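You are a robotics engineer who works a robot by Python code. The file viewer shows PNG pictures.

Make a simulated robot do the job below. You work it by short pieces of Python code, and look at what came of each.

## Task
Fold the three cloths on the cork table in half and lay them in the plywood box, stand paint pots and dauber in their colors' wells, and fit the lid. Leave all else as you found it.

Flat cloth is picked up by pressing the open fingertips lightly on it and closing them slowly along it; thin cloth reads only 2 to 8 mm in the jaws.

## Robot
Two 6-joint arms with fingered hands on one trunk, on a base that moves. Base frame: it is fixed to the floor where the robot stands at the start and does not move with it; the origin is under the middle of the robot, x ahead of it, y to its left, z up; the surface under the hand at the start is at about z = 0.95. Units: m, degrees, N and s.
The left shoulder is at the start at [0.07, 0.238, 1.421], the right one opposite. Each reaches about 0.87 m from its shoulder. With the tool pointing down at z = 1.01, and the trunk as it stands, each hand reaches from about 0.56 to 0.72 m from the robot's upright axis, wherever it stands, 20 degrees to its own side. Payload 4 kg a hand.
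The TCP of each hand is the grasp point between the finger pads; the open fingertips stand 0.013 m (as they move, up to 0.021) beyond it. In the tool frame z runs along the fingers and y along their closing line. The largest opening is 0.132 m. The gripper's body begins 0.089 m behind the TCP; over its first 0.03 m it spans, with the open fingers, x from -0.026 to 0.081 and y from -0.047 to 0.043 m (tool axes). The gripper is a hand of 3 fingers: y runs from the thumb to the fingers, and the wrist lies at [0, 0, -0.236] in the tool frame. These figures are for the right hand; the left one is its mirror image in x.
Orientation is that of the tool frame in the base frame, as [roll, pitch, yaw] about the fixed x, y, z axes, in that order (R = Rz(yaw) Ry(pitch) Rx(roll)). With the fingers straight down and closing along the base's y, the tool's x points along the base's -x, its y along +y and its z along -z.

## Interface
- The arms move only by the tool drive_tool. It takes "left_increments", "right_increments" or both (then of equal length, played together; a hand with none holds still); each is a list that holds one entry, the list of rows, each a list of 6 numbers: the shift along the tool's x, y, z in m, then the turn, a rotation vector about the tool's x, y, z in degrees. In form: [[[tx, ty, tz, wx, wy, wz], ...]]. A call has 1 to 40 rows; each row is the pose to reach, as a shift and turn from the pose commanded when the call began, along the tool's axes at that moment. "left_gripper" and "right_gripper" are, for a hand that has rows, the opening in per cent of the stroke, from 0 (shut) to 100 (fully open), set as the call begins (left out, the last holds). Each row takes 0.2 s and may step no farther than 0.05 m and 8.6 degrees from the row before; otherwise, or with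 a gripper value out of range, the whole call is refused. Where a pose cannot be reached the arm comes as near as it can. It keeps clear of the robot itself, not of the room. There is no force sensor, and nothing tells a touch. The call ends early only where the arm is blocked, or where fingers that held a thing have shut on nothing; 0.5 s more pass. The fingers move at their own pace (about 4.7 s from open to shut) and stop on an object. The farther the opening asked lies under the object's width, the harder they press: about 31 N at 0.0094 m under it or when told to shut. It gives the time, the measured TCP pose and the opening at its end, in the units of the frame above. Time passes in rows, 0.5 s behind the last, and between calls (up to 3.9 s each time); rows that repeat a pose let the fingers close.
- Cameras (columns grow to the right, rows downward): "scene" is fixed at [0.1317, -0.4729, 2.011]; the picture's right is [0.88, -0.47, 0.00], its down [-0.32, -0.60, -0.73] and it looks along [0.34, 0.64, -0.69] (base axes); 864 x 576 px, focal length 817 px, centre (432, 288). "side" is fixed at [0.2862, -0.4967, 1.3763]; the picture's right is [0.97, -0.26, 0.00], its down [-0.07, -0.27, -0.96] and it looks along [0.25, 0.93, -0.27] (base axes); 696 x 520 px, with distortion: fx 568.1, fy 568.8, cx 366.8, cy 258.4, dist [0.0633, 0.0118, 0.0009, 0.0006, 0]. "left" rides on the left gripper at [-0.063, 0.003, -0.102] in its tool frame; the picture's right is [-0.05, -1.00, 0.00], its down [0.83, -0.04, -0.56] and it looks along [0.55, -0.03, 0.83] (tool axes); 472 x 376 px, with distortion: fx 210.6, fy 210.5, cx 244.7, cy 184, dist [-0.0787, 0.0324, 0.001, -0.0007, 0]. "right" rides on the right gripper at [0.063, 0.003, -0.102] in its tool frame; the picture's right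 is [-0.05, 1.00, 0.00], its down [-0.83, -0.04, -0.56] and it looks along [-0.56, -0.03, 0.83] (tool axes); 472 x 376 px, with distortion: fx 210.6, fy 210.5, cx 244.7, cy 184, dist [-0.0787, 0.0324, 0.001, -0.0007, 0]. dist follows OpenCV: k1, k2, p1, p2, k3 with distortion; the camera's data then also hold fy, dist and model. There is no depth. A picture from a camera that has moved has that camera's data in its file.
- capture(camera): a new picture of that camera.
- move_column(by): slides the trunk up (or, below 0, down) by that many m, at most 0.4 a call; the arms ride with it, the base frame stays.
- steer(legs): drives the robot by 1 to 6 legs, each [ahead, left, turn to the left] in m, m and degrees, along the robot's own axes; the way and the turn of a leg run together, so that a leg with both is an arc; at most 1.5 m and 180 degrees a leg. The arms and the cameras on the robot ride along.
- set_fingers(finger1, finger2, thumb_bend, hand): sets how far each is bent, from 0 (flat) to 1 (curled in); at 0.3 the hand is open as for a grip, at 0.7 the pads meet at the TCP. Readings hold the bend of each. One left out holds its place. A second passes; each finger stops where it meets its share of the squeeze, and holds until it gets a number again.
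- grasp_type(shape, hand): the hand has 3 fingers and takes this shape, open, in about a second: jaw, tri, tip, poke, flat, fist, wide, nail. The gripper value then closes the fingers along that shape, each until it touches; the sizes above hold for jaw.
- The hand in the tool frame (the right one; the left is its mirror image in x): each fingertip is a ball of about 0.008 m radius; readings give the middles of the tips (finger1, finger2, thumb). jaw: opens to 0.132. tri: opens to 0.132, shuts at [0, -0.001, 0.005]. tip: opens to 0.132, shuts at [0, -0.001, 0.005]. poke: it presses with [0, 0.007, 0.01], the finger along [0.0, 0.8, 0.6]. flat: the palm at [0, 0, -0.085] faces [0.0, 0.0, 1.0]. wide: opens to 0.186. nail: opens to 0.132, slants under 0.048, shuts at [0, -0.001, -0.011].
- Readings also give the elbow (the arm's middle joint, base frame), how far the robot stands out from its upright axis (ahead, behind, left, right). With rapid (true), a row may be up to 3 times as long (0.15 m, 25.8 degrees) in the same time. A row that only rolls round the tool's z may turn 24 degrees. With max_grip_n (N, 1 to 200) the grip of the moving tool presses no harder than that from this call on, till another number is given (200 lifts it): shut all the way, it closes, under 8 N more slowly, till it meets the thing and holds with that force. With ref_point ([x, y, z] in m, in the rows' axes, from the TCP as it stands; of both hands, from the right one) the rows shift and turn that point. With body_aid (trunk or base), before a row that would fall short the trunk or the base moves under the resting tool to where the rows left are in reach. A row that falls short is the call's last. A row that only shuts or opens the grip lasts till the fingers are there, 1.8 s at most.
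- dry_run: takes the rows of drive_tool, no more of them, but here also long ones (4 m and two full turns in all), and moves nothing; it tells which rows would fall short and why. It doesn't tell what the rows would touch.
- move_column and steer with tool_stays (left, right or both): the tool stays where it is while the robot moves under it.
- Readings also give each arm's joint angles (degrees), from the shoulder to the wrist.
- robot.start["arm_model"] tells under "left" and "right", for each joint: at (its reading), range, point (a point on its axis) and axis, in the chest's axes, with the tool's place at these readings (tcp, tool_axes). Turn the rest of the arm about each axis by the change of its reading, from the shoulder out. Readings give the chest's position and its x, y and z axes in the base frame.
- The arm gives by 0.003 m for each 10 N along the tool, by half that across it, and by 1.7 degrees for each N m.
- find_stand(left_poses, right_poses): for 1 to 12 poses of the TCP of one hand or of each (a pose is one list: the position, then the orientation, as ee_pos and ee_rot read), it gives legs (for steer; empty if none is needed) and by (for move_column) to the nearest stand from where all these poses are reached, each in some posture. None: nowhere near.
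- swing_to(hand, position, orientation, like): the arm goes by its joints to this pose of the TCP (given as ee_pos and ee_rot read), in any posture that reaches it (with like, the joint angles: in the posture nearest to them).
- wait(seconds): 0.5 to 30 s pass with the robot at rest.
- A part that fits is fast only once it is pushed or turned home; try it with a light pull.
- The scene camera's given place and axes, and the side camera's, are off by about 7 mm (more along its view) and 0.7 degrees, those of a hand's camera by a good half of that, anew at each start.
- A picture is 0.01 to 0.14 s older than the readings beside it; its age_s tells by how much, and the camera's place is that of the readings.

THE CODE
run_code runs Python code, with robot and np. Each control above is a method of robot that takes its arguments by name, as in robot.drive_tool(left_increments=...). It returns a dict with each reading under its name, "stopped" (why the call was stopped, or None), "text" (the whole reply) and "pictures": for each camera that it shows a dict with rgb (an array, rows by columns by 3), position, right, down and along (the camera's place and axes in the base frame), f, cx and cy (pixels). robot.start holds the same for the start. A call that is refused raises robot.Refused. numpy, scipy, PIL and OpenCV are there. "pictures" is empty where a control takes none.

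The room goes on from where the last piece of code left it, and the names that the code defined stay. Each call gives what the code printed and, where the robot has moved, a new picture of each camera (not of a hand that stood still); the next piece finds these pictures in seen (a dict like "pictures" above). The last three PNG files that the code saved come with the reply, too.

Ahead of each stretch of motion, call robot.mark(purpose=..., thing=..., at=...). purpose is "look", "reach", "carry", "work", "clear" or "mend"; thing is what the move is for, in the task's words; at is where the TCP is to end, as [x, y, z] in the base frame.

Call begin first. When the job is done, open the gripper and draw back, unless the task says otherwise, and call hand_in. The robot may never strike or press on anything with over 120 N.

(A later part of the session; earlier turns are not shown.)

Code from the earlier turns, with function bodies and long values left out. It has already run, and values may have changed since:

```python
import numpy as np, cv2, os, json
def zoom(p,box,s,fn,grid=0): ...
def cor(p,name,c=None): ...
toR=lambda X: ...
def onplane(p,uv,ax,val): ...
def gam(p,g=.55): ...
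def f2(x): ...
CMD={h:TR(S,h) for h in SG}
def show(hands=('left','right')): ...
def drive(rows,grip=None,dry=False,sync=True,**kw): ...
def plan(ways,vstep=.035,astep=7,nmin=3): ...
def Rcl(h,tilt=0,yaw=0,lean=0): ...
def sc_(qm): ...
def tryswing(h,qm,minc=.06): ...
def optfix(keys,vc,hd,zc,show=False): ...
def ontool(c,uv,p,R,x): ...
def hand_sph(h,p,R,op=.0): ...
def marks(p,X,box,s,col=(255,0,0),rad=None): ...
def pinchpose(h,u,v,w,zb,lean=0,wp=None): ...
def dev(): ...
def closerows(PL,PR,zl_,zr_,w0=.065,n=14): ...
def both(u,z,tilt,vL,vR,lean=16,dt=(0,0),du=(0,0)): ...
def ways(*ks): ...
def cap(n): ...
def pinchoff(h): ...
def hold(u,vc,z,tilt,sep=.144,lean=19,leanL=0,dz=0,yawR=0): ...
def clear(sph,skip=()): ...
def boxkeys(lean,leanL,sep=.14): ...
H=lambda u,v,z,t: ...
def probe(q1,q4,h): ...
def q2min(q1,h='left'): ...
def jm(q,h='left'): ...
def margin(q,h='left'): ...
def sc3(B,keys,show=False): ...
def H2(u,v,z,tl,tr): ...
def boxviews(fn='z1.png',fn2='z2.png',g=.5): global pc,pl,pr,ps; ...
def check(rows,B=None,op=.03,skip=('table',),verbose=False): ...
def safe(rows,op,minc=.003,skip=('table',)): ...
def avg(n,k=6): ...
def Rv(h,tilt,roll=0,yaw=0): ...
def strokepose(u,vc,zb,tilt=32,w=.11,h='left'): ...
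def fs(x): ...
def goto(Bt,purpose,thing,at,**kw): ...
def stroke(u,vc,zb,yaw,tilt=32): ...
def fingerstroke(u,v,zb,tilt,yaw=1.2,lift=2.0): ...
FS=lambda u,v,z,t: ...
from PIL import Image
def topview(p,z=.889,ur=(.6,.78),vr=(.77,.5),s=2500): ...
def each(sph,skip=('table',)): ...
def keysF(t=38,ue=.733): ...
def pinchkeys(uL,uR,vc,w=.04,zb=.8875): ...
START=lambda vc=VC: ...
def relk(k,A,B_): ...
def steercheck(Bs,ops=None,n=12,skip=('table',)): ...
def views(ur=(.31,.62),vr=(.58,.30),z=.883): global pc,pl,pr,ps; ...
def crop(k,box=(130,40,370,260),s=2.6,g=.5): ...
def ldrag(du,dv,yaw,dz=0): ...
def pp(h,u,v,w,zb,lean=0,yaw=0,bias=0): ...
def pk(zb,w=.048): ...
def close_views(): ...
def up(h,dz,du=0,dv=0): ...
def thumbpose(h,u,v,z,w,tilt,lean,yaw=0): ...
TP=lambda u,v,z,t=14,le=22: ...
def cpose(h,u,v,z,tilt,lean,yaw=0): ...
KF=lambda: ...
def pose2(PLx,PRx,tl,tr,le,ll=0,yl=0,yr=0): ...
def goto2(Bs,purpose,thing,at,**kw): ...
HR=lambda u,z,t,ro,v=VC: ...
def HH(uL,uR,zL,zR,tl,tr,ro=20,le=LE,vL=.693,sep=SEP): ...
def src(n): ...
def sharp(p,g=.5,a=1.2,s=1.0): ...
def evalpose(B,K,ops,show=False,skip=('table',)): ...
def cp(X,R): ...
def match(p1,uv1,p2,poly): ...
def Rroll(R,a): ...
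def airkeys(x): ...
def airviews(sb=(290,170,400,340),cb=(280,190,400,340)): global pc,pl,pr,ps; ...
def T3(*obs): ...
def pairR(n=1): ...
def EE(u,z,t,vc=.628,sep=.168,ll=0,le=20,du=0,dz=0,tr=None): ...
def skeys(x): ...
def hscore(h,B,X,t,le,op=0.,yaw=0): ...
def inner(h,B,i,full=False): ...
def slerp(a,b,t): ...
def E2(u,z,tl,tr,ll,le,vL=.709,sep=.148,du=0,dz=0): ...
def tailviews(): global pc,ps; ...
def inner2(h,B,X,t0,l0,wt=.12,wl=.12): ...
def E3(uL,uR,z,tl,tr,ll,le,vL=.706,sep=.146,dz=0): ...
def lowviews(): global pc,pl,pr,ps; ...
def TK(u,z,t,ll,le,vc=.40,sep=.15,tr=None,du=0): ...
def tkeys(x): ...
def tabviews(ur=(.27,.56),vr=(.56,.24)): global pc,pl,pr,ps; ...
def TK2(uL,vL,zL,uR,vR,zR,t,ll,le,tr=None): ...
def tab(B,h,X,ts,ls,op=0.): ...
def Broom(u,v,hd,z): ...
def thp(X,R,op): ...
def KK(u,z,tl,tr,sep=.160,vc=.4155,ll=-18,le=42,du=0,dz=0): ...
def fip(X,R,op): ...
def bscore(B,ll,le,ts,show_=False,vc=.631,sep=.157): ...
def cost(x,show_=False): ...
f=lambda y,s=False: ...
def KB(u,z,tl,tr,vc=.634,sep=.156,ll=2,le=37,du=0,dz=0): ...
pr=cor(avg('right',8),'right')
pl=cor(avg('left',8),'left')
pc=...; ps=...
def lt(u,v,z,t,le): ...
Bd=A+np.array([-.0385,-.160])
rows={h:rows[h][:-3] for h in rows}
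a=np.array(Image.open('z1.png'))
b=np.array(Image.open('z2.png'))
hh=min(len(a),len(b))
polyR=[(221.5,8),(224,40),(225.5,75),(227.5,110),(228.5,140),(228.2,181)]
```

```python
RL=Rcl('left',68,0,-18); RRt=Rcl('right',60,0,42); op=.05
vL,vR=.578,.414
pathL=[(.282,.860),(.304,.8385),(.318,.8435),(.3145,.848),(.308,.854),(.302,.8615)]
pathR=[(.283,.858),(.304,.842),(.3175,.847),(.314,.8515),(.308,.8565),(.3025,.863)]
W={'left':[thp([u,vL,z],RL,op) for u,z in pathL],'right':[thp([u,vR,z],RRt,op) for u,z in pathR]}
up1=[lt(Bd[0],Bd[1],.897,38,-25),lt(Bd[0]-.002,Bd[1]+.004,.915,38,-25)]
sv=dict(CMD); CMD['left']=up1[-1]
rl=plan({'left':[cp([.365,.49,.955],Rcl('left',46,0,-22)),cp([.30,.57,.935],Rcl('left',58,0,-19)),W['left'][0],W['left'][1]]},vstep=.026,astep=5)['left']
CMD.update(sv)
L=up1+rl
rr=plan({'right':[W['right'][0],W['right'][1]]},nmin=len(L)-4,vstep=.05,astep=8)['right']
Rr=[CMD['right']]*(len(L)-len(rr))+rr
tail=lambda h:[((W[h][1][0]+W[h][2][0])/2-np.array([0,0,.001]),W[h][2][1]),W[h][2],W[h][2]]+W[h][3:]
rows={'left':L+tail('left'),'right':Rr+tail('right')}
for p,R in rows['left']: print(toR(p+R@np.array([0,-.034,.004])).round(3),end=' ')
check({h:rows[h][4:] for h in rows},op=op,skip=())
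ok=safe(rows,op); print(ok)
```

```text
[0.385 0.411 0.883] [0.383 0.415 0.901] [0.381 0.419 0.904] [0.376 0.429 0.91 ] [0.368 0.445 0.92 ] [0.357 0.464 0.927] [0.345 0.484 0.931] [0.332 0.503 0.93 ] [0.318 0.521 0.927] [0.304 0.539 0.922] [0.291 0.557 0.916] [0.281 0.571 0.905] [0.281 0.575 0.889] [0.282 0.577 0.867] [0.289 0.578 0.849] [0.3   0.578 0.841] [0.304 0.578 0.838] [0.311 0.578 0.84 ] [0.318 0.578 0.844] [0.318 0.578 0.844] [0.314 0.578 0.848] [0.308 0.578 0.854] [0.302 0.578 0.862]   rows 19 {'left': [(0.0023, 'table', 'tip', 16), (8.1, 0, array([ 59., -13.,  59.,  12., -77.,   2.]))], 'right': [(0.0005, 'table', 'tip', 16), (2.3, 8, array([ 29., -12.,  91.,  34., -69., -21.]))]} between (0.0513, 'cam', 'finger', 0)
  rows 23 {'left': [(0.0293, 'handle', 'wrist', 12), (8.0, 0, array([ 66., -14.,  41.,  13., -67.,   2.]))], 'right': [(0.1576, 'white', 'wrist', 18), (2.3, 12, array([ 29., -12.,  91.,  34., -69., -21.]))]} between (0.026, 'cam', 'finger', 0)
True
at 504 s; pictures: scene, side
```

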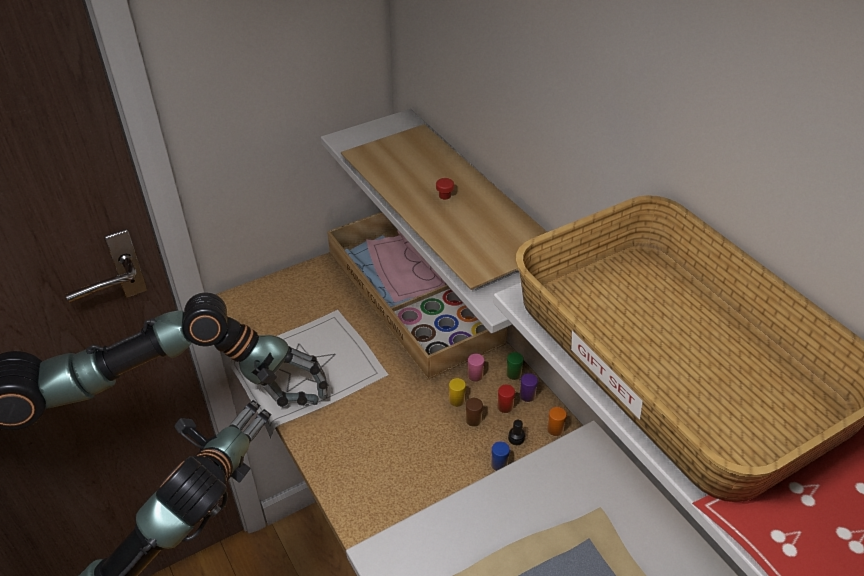

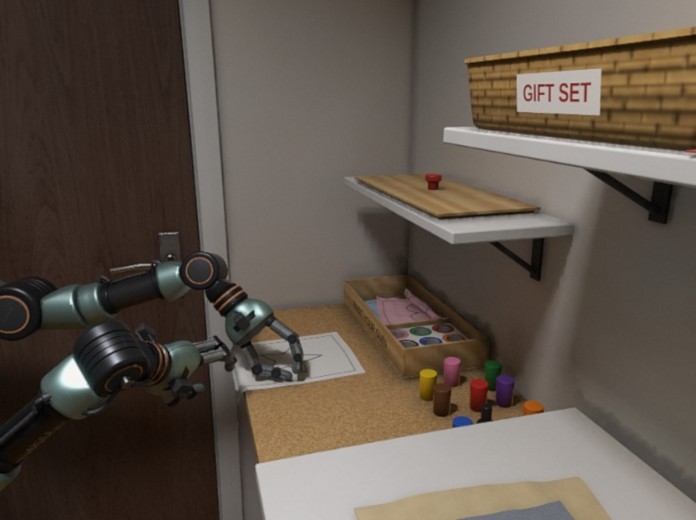

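```python
rows['left'][0]=lt(Bd[0]+.001,Bd[1]+.001,.901,38,-25)
robot.mark(purpose='reach',thing='white cloth',at=[float(v) for v in rows['left'][-1][0]])
r=drive(rows,grip={'left':op,'right':op},sync=False)
show()
def tabviews(ur=(.27,.58),vr=(.66,.33),sb=(200,280)):
    global ps,pc,pl,pr
    ps=cor(avg('side',6),'side'); pc=cor(avg('scene',6),'scene'); pl=cor(avg('left',3),'left'); pr=cor(avg('right',3),'right')
    a=cv2.resize(sharp(ps,.7,.7)['rgb'][sb[1]:sb[1]+130,sb[0]:sb[0]+170],(1020,780),interpolation=cv2.INTER_CUBIC); b=topview(sharp(pc,.7,.7),z=.883,ur=ur,vr=vr,s=780/(ur[1]-ur[0]))
    Image.fromarray(np.hstack([a[:len(b)],b[:780]])).save('z1.png')
    Image.fromarray(np.hstack([gam(pr,.6)['rgb'],gam(pl,.55)['rgb']])).resize((1888,752),Image.BICUBIC).save('z2.png')
tabviews()
```

```text
t 509.0 stopped None base [-0.4144, 0.4028, 2.3] chest [-0.4099  0.403   2.0976  1.1143]
  left room [0.3114 0.5793 0.8943] z-axis [ 0.879 -0.313 -0.361] y-axis [ 0.379 -0.002  0.925] open 0.0497 q [ 22.   -0.3 102.2  21.  -58.2 -11.6] tips [[-0.0114, 0.0335, 0.0055], [0.0115, 0.0329, 0.0051], [0.0002, -0.0338, 0.0032]]
  right room [0.3176 0.4107 0.8925] z-axis [ 0.641  0.671 -0.374] y-axis [0.503 0.001 0.864] open 0.0507 q [ 32.8 -11.   84.   36.1 -65.5 -22.9] tips [[0.0119, 0.0321, 0.0048], [-0.0122, 0.0329, 0.0048], [-0.0007, -0.0344, 0.0042]]
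at 509 s; pictures: scene, right, left, side, z1.png, z2.png
```

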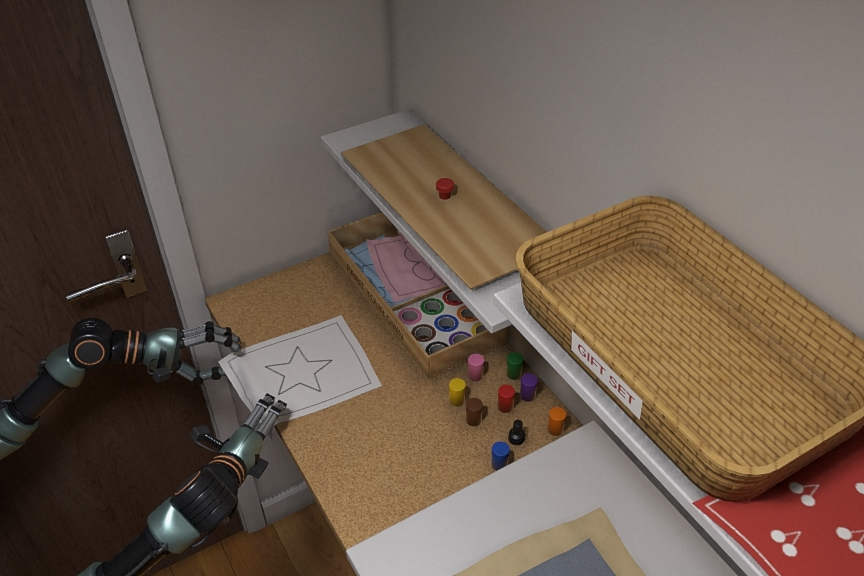

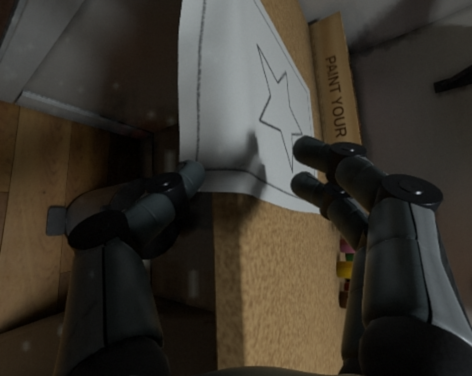

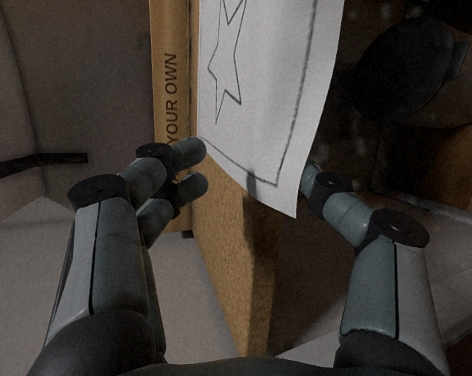

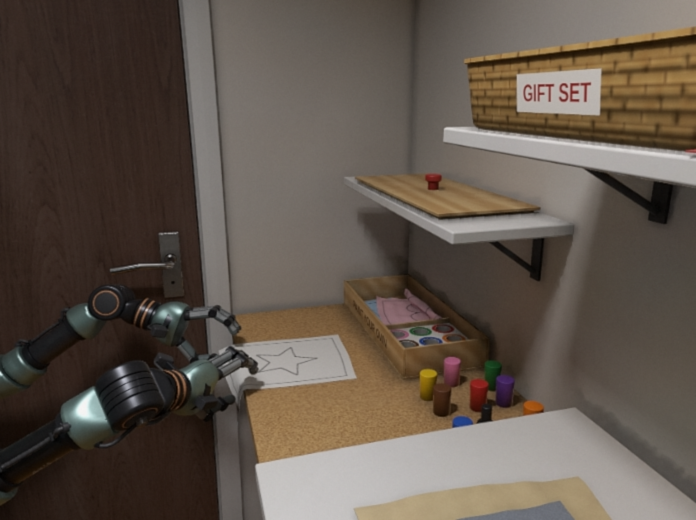

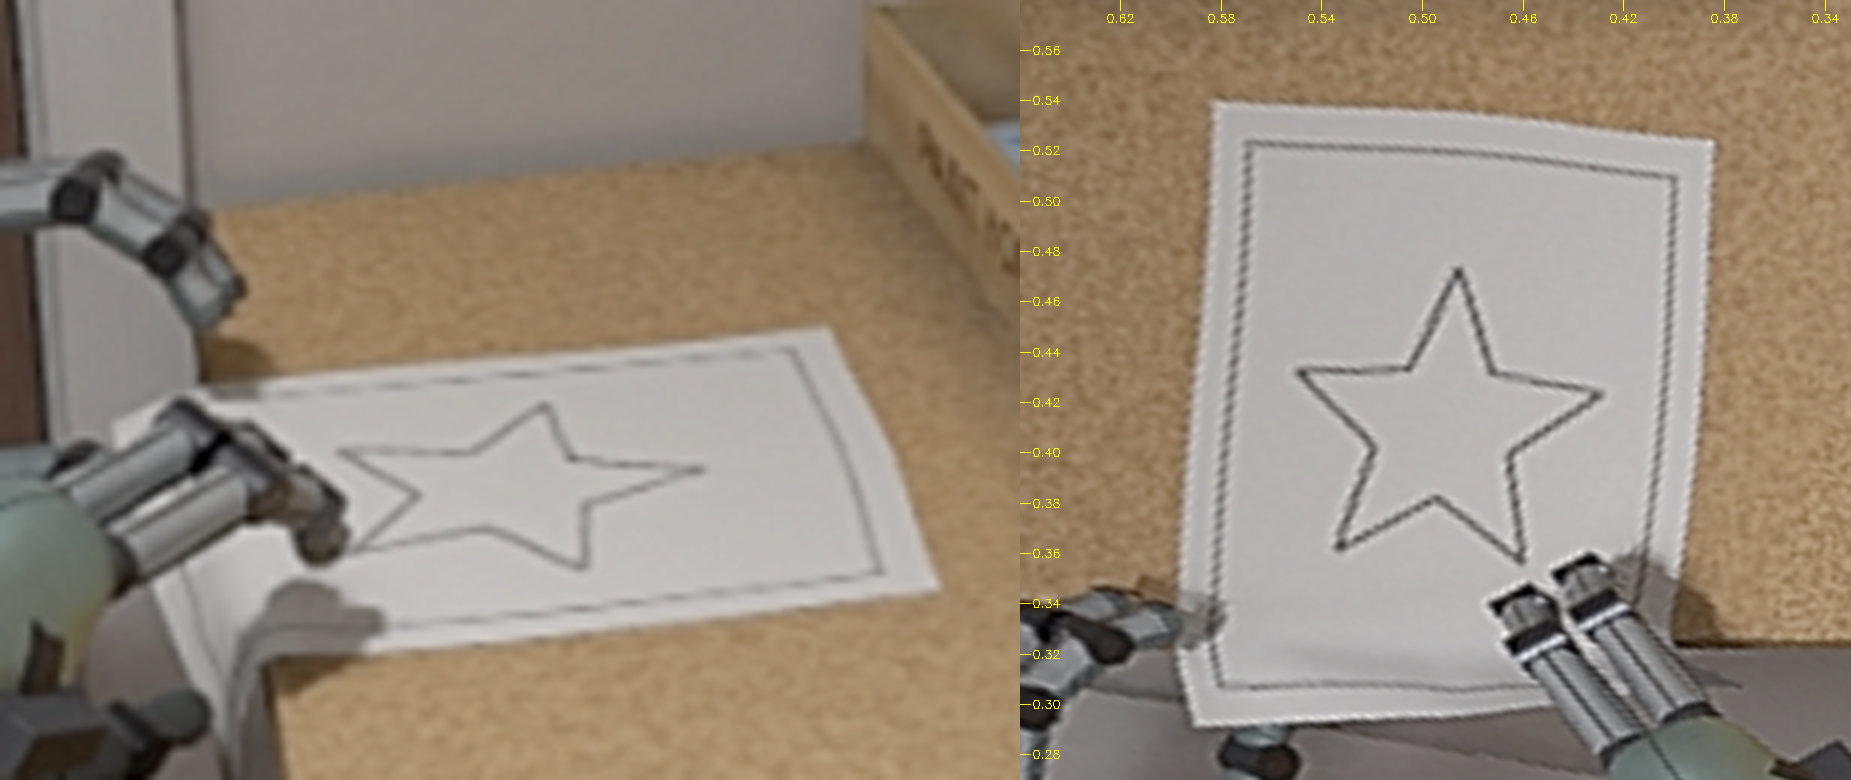

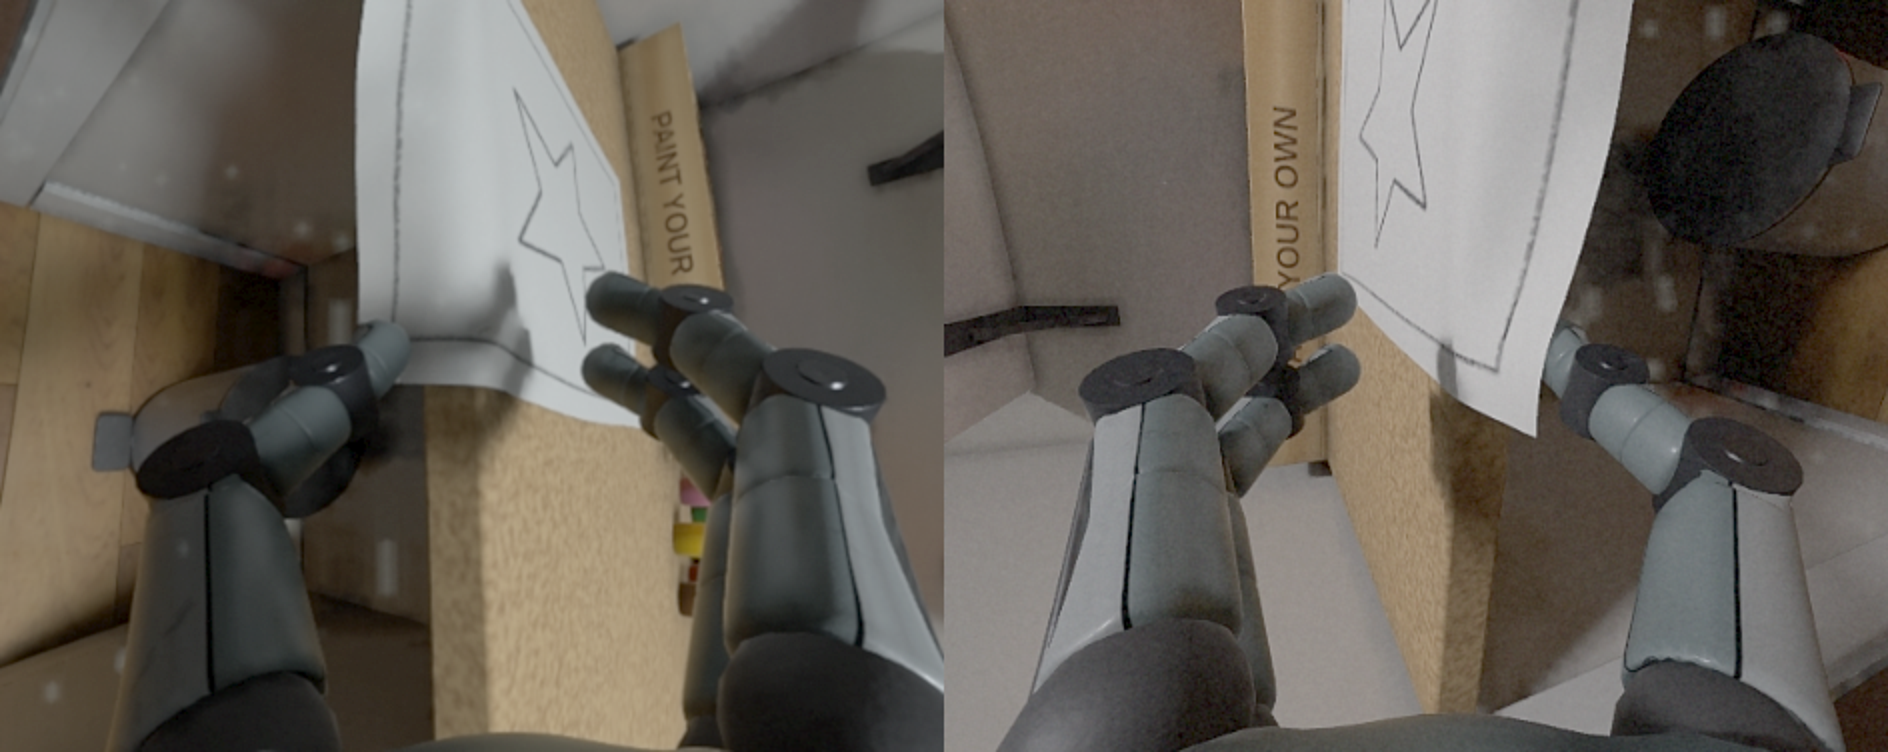

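```python
zoom(sharp(ps,.7,.7),(215,370,265,430),14,'z1.png',5)
zoom(sharp(pc,.7,.7),(240,395,300,455),14,'z2.png',5)
a=np.array(Image.open('z1.png')); b=np.array(Image.open('z2.png')); hh=min(len(a),len(b)); Image.fromarray(np.hstack([a[:hh],b[:hh]])).save('z1.png')
zoom(gam(pr,.5),(150,90,290,230),7,'z2.png',10)
print('L corner',T3((pl,(296.5,218)),(pc,(218.5,362))),'border',T3((pl,(277,185)),(pc,(228,361))))
```

```text
L corner (array([0.2946, 0.6026, 0.8678]), np.float64(0.8)) border (array([0.309 , 0.5871, 0.8753]), np.float64(0.9))
at 509 s; pictures: z1.png, z2.png
```

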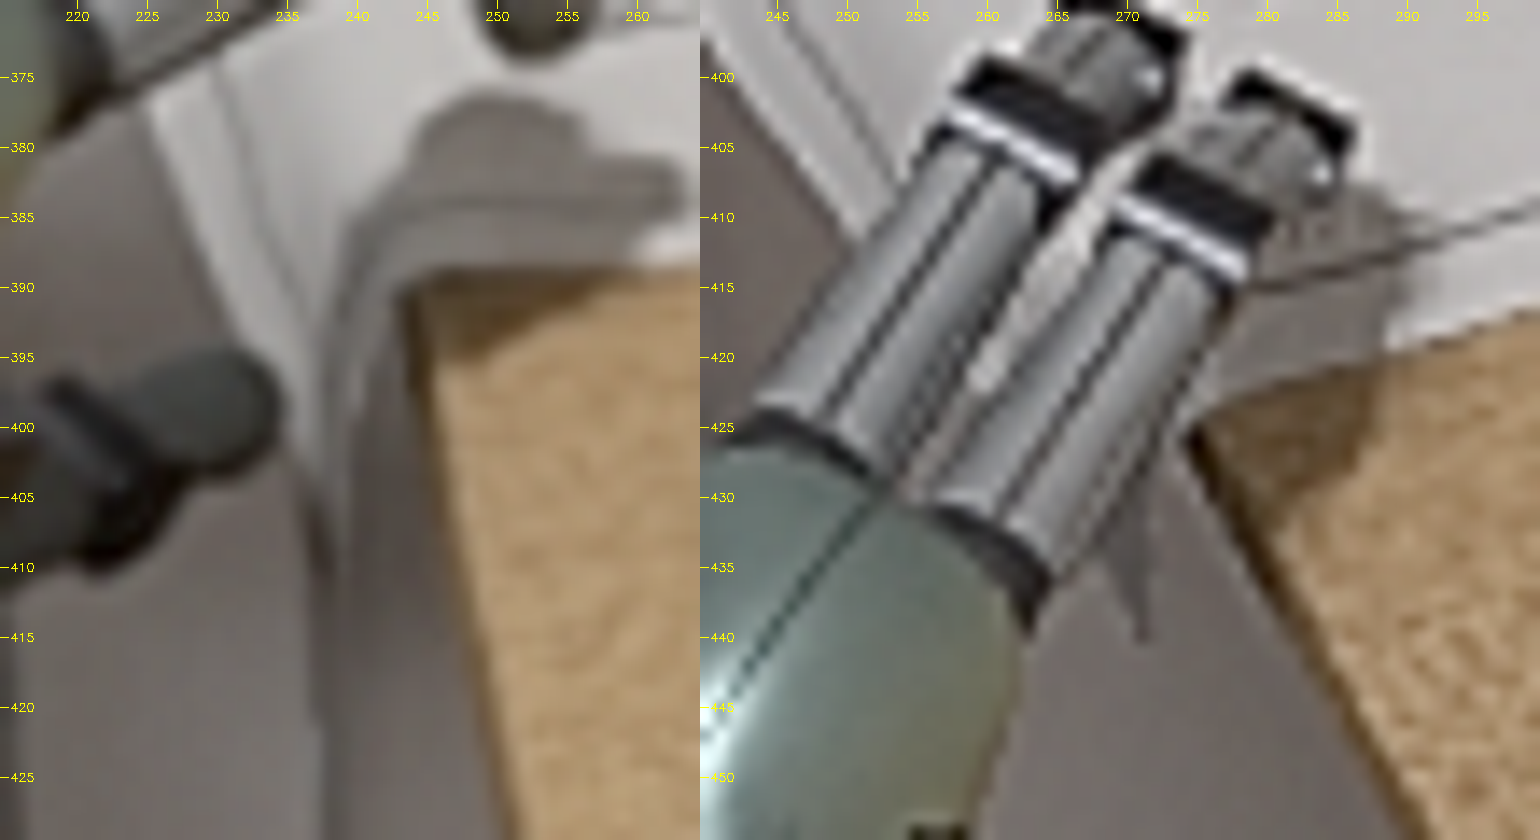

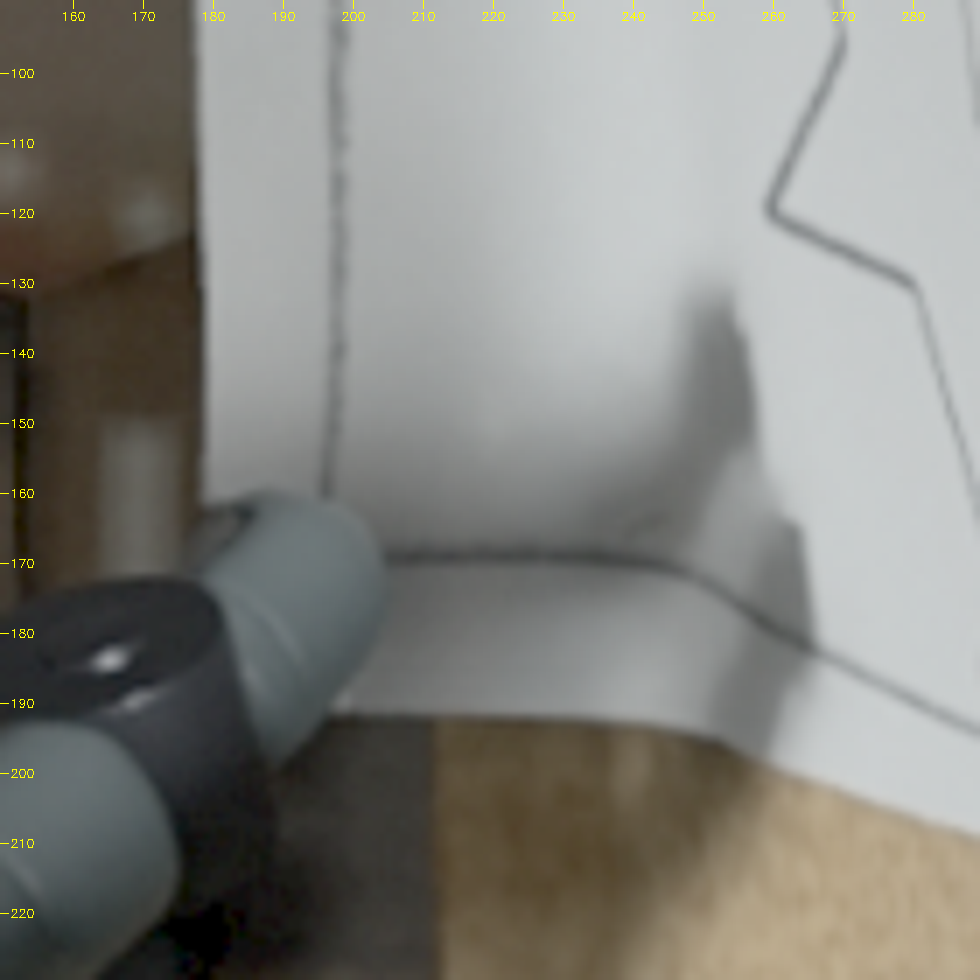

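```python
print('R corner',T3((pr,(179,191.5)),(pc,(271,440.5))))
opR=.072; vR=.419
pathR=[(.297,.852),(.295,.839),(.299,.828),(.308,.8235),(.317,.824),(.323,.827),(.321,.831),(.314,.833),(.305,.837),(.296,.845),(.290,.855)]
Rr=[thp([u,vR-.005*max(0,1-(i+1)/3),z],RRt,min(opR,.05+.0056*(i+1))) for i,(u,z) in enumerate(pathR)]
n=len(Rr); L=[]
for i in range(n):
    o=max(0,.05-.0056*(i+1)); f=min(1,(i+1)/10)
    L.append(thp([np.interp(f,[0,.35,1],[.302,.304,.3015]),np.interp(f,[0,.4,1],[.578,.584,.584]),np.interp(f,[0,.35,1],[.8615,.866,.881])],RL,o))
rows={'left':L,'right':Rr}
check({'right':Rr[3:]},op=opR,skip=())
if safe(rows,.05):
    robot.mark(purpose='mend',thing='white cloth',at=[float(v) for v in rows['right'][-1][0]])
    r=drive(rows,grip={'left':0,'right':opR},sync=False)
    show(); tabviews(ur=(.25,.56))
```

```text
R corner (array([0.3139, 0.4063, 0.8386]), np.float64(0.5))
  rows 8 {'right': [(0.0054, 'table', 'tip', 0), (3.1, 7, array([ 31., -12.,  86.,  34., -66., -23.]))]} between (0.1186, 'cam', 'cam', 6)
  rows 11 {'left': [(0.027, 'handle', 'wrist', 9), (11.2, 0, array([ 21.,  -0., 102.,  21., -58., -12.]))], 'right': [(0.1551, 'white', 'wrist', 5), (3.1, 10, array([ 31., -12.,  86.,  34., -66., -23.]))]} between (0.1221, 'cam', 'cam', 1)
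t 511.8 stopped None base [-0.4144, 0.4028, 2.3] chest [-0.41    0.4031  2.0976  1.1143]
  left room [0.3018 0.5852 0.8906] z-axis [ 0.879 -0.313 -0.361] y-axis [ 0.379 -0.002  0.925] open 0.0 q [ 20.2   0.9 104.2  21.9 -58.2 -11.3] tips [[-0.0116, 0.005, 0.0053], [0.0121, 0.0026, 0.0046], [0.0002, -0.0038, 0.004]]
  right room [0.3107 0.4158 0.8939] z-axis [ 0.641  0.671 -0.374] y-axis [0.503 0.001 0.864] open 0.0702 q [ 31.7 -12.1  85.8  34.9 -66.2 -22.5] tips [[0.0118, 0.043, 0.0045], [-0.0121, 0.043, 0.0044], [0.0, -0.045, 0.0037]]
at 512 s; pictures: scene, right, left, side, z1.png, z2.png
```

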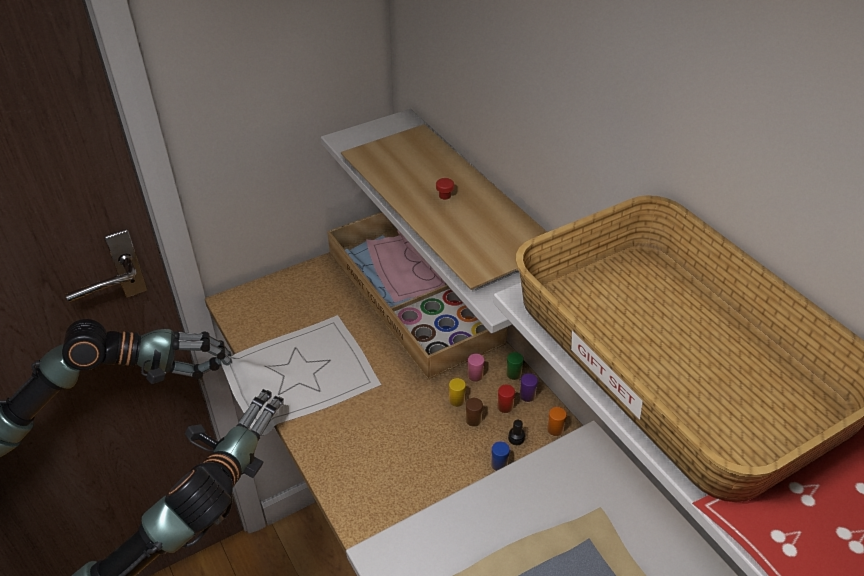

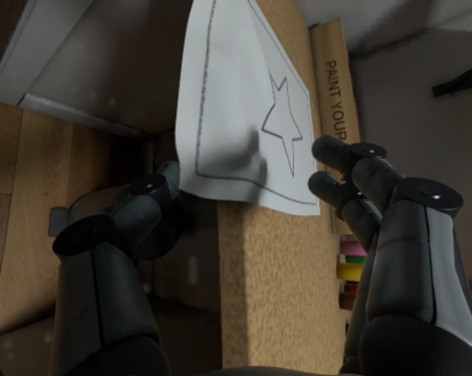

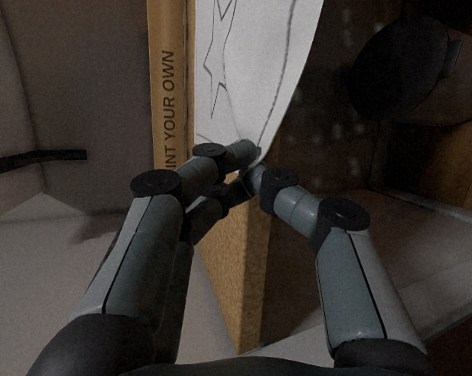

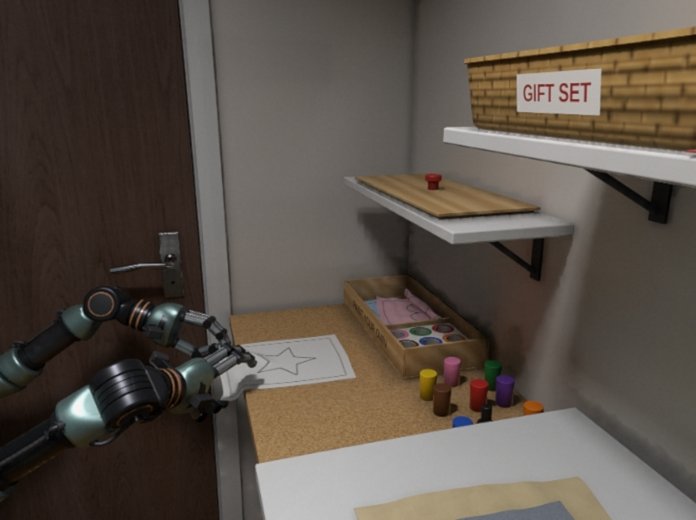

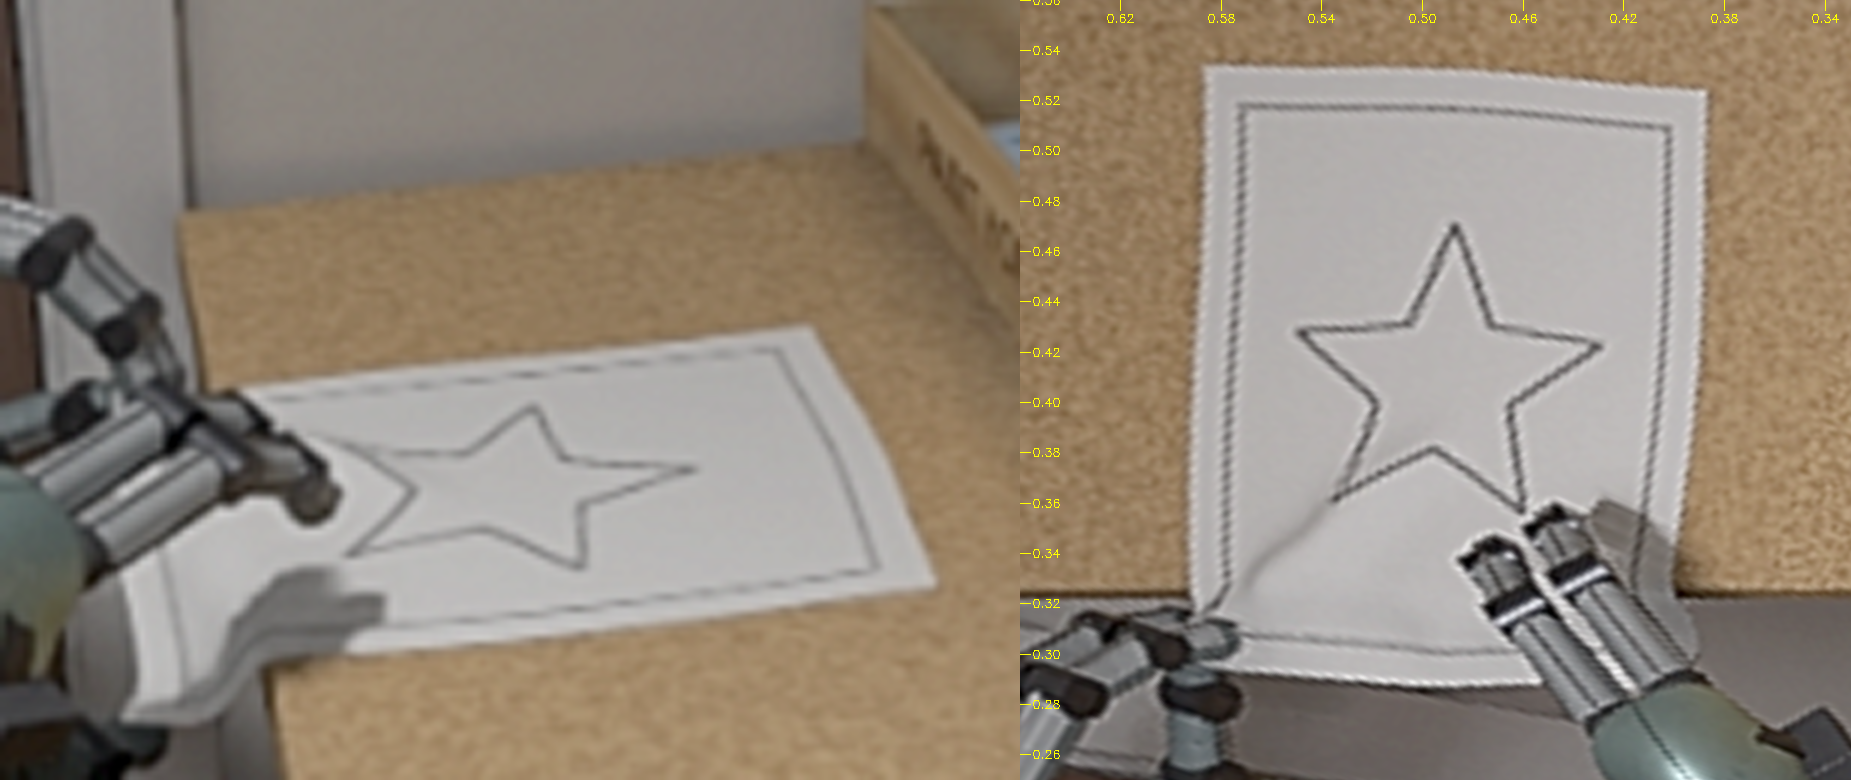

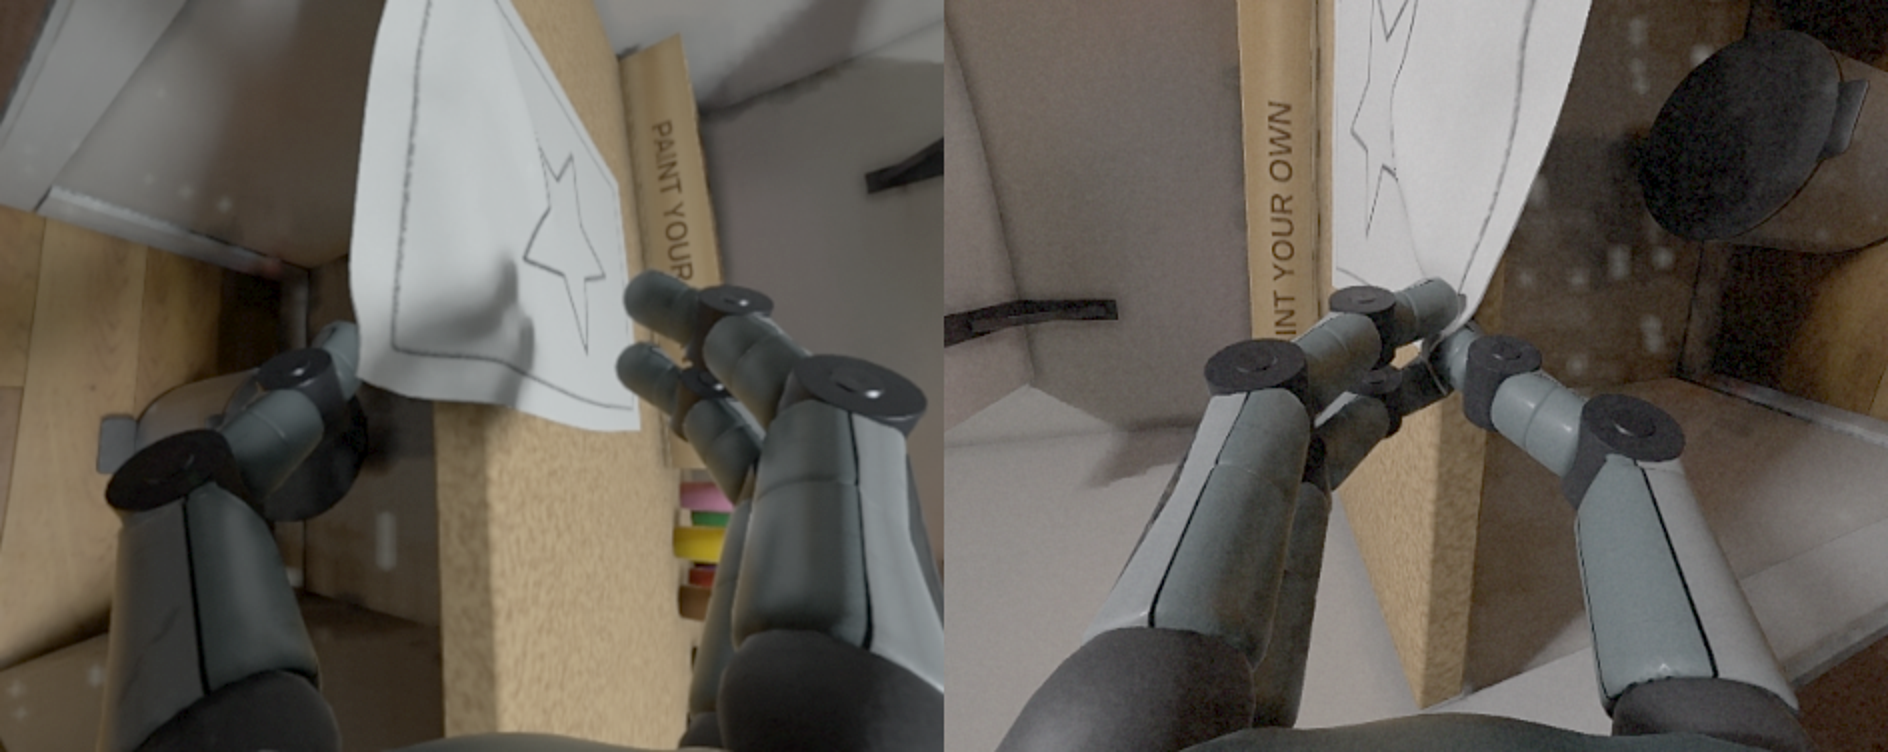

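```python
c,e=T3((pr,(180,191)),(ps,(220.3,400))); b,e2=T3((pr,(196.7,174.3)),(ps,(230.5,395))); print(c,e,b,e2)
vR=float(c[1])+.0175; print(vR)
n=13; rr=[]
for i in range(n):
    o=max(0,.0702-.0056*(i+1)); f=(i+1)/n
    rr.append(thp([np.interp(f,[0,.35,1],[.290,.293,.290]),np.interp(f,[0,.4,1],[.419,vR,vR]),np.interp(f,[0,.35,1],[.855,.864,.881])],RRt,o))
rows={'right':rr+[rr[-1]]}
if safe(rows,.03) and .41<vR<.43:
    robot.mark(purpose='reach',thing='white cloth',at=[float(v) for v in rows['right'][-1][0]])
    r=drive(rows,grip={'right':0},sync=False)
    show(); dev(); tabviews(ur=(.25,.56))
```

```text
[0.2857 0.4072 0.867 ] 1.1 [0.3026 0.4196 0.865 ] 3.9
0.4247
  rows 14 {'right': [(0.1776, 'white', 'wrist', 0), (0.2, 13, array([ 28., -14.,  91.,  33., -67., -23.]))]} between (0.119, 'cam', 'cam', 10)
t 515.3 stopped None base [-0.4144, 0.4028, 2.3] chest [-0.41    0.4031  2.0976  1.1143]
  left room [0.3019 0.5852 0.8905] z-axis [ 0.879 -0.313 -0.361] y-axis [ 0.379 -0.002  0.925] open 0.0 q [ 20.2   0.9 104.2  21.9 -58.2 -11.3] tips [[-0.0117, 0.004, 0.0049], [0.0114, 0.0022, 0.0059], [0.0001, -0.0029, 0.0041]]
  right room [0.2929 0.4222 0.8883] z-axis [ 0.64   0.671 -0.374] y-axis [ 0.504 -0.     0.863] open 0.0 q [ 28.3 -13.9  89.9  33.1 -67.2 -22.7] tips [[0.0121, 0.0074, 0.0048], [-0.0116, 0.0054, 0.0054], [0.0001, -0.0077, 0.0043]]
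   left meas-cmd mm [ 0.5 -0.1 -0.3] deg [ 0.   0.3 -0.3] tips [[0.3043, 0.5725, 0.8938], [0.3112, 0.5941, 0.8891], [0.3044, 0.584, 0.8863]]
   right meas-cmd mm [ 1.   0.2 -2. ] deg [0.1 0.3 0.1] tips [[0.2927, 0.4344, 0.897], [0.3058, 0.4172, 0.887], [0.2917, 0.4252, 0.8801]]
at 516 s; pictures: scene, right, side, z1.png, z2.png
```

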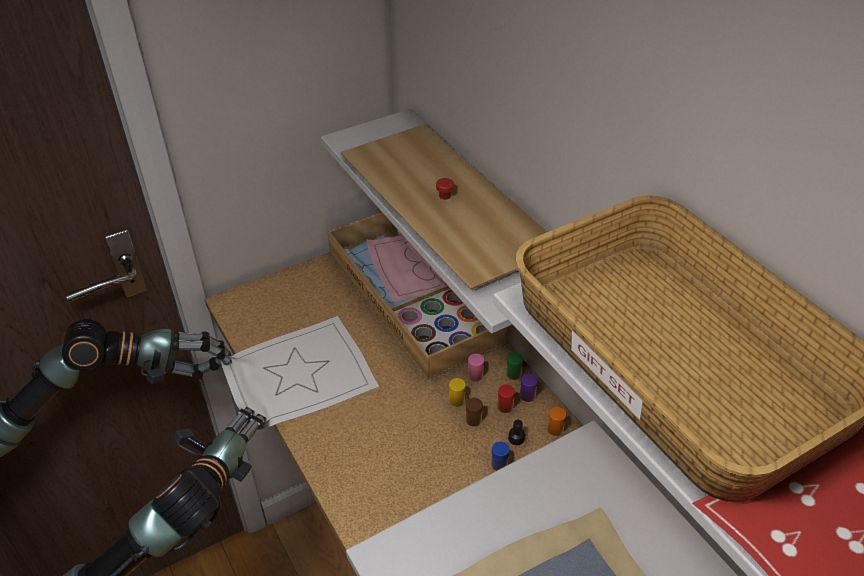

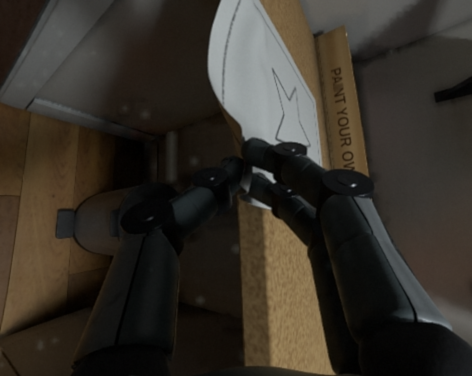

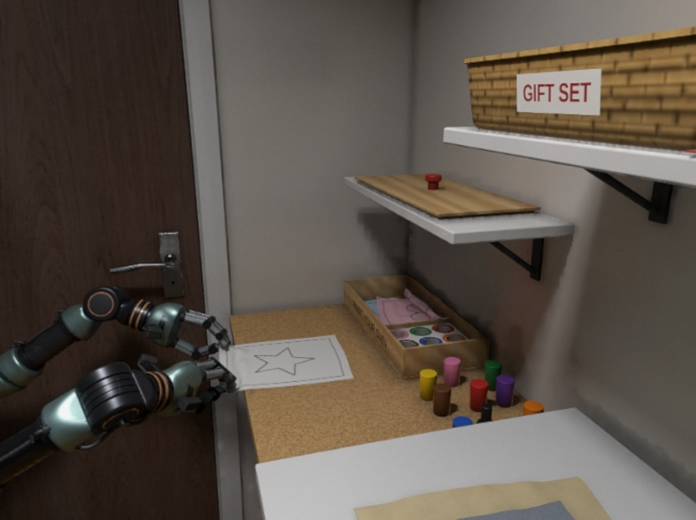

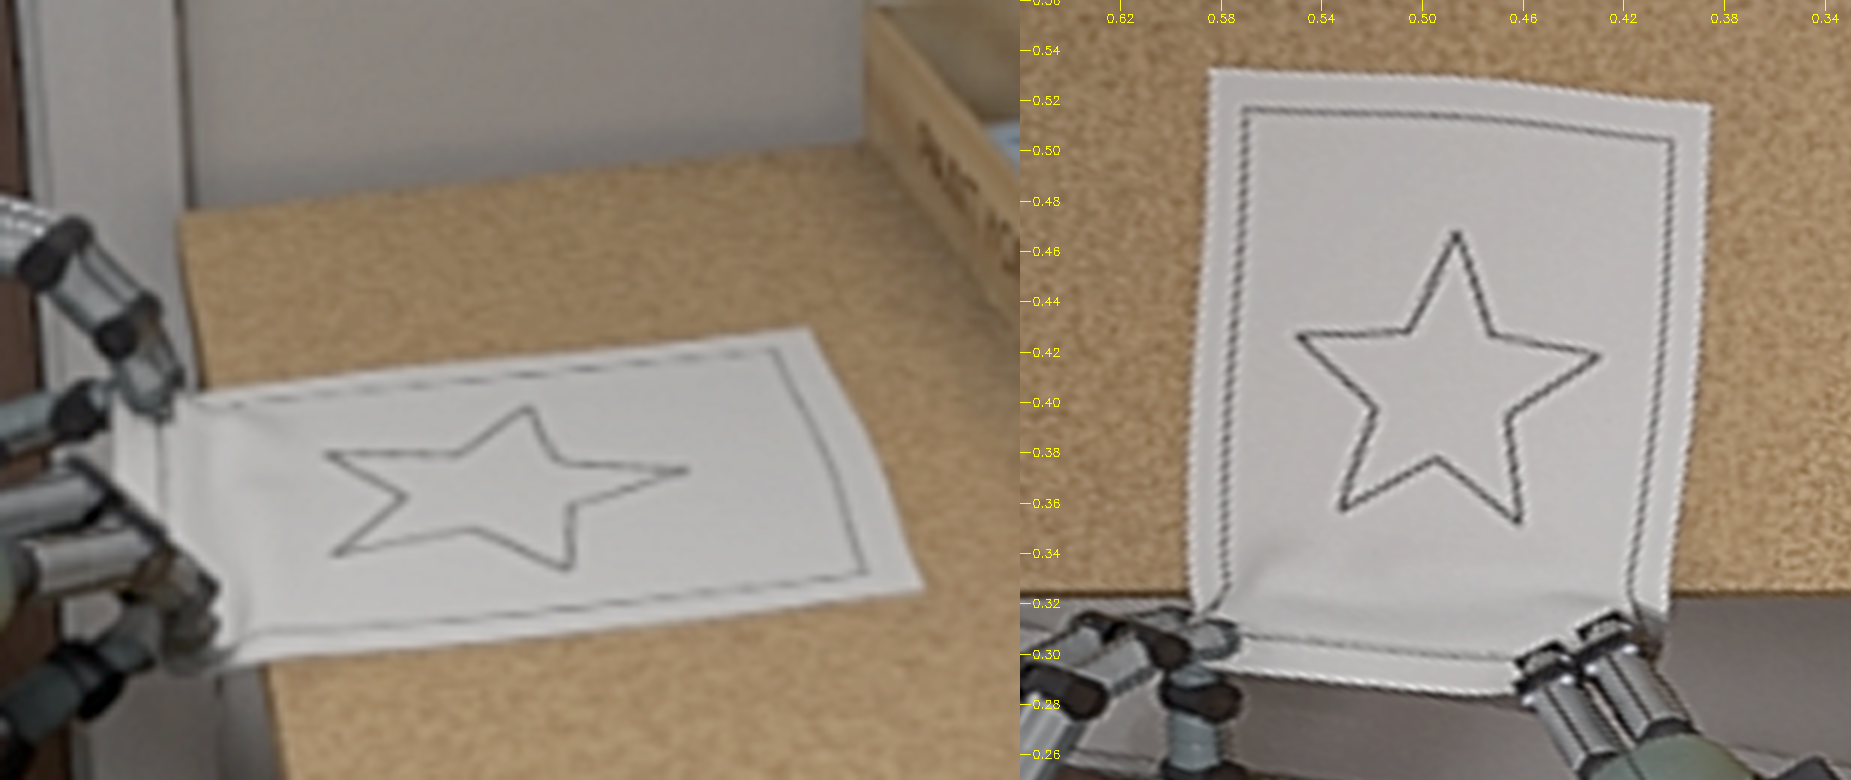

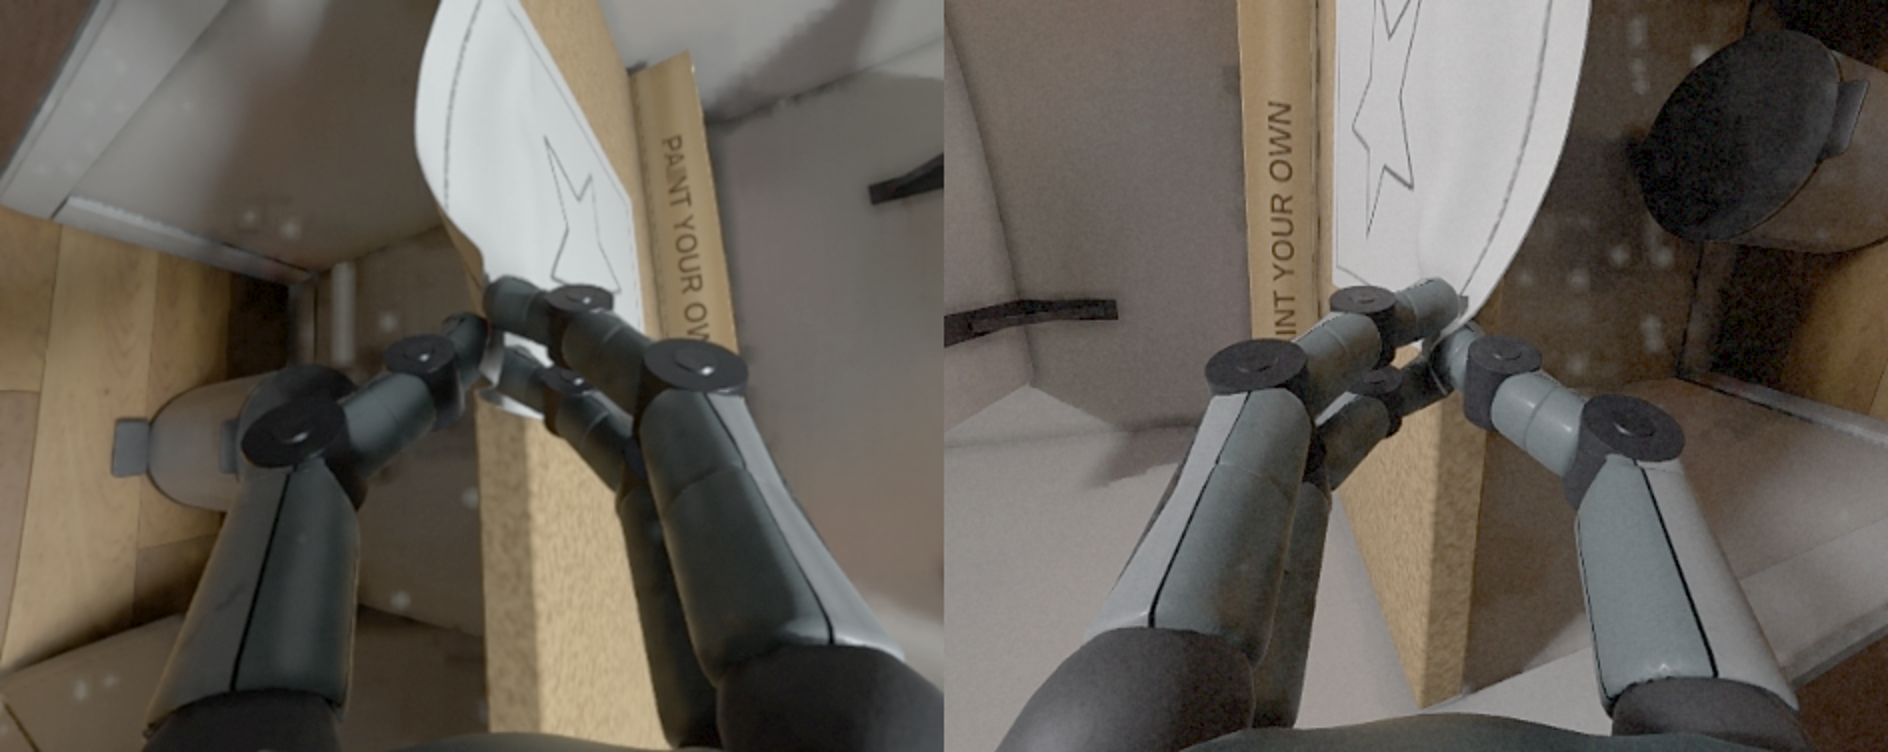

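```python
rows=plan(ways(KK(.278,.908,57,49,.160,vc=.500,du=.006,le=43),KK(.253,.945,46,41,.161,vc=.495,le=43),KK(.240,.995,44,35,.161,vc=.492,du=-.004,dz=.006,le=43)),vstep=.012,astep=4)
if safe(rows,0):
    robot.mark(purpose='work',thing='white cloth',at=[float(v) for v in rows['left'][-1][0]])
    r=drive(rows,sync=False)
    show(); dev(); tabviews(ur=(.22,.51))
```

```text
rows 15 {'left': [(0.0237, 'handle', 'wrist', 2), (6.1, 14, array([  41.,   -2.,  112.,   17., -109.,    6.]))], 'right': [(0.1898, 'white', 'wrist', 2), (0.3, 0, array([ 28., -14.,  91.,  33., -68., -22.]))]} between (0.1185, 'cam', 'cam', 0)
t 519.0 stopped None base [-0.4144, 0.4028, 2.3] chest [-0.4096  0.4029  2.0976  1.1143]
  left room [0.2358 0.5739 1.0012] z-axis [ 0.659 -0.312 -0.684] y-axis [0.72  0.001 0.694] open 0.0 q [  41.6   -1.8  112.2   17.1 -108.9    5.9] tips [[-0.0124, 0.0044, 0.0062], [0.0114, 0.0022, 0.0059], [0.0001, -0.0029, 0.0041]]
  right room [0.2412 0.4082 0.9934] z-axis [ 0.422  0.681 -0.599] y-axis [0.817 0.001 0.576] open 0.0 q [  44.5  -12.4   96.    31.6 -102.     9.2] tips [[0.0112, 0.0019, 0.004], [-0.0118, 0.0034, 0.0057], [-0.0003, -0.0023, 0.0036]]
   left meas-cmd mm [0.9 0.  0.1] deg [-0.1  0.1 -0.1] tips [[0.2404, 0.5602, 1.0028], [0.2438, 0.5829, 0.9961], [0.2365, 0.5727, 0.9964]]
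   right meas-cmd mm [ 1.1 -0.2 -1.4] deg [-0.1 -0.2 -0. ] tips [[0.24, 0.4191, 0.9983], [0.251, 0.4034, 0.9854], [0.241, 0.4104, 0.9898]]
at 519 s; pictures: scene, right, left, side, z1.png, z2.png
```

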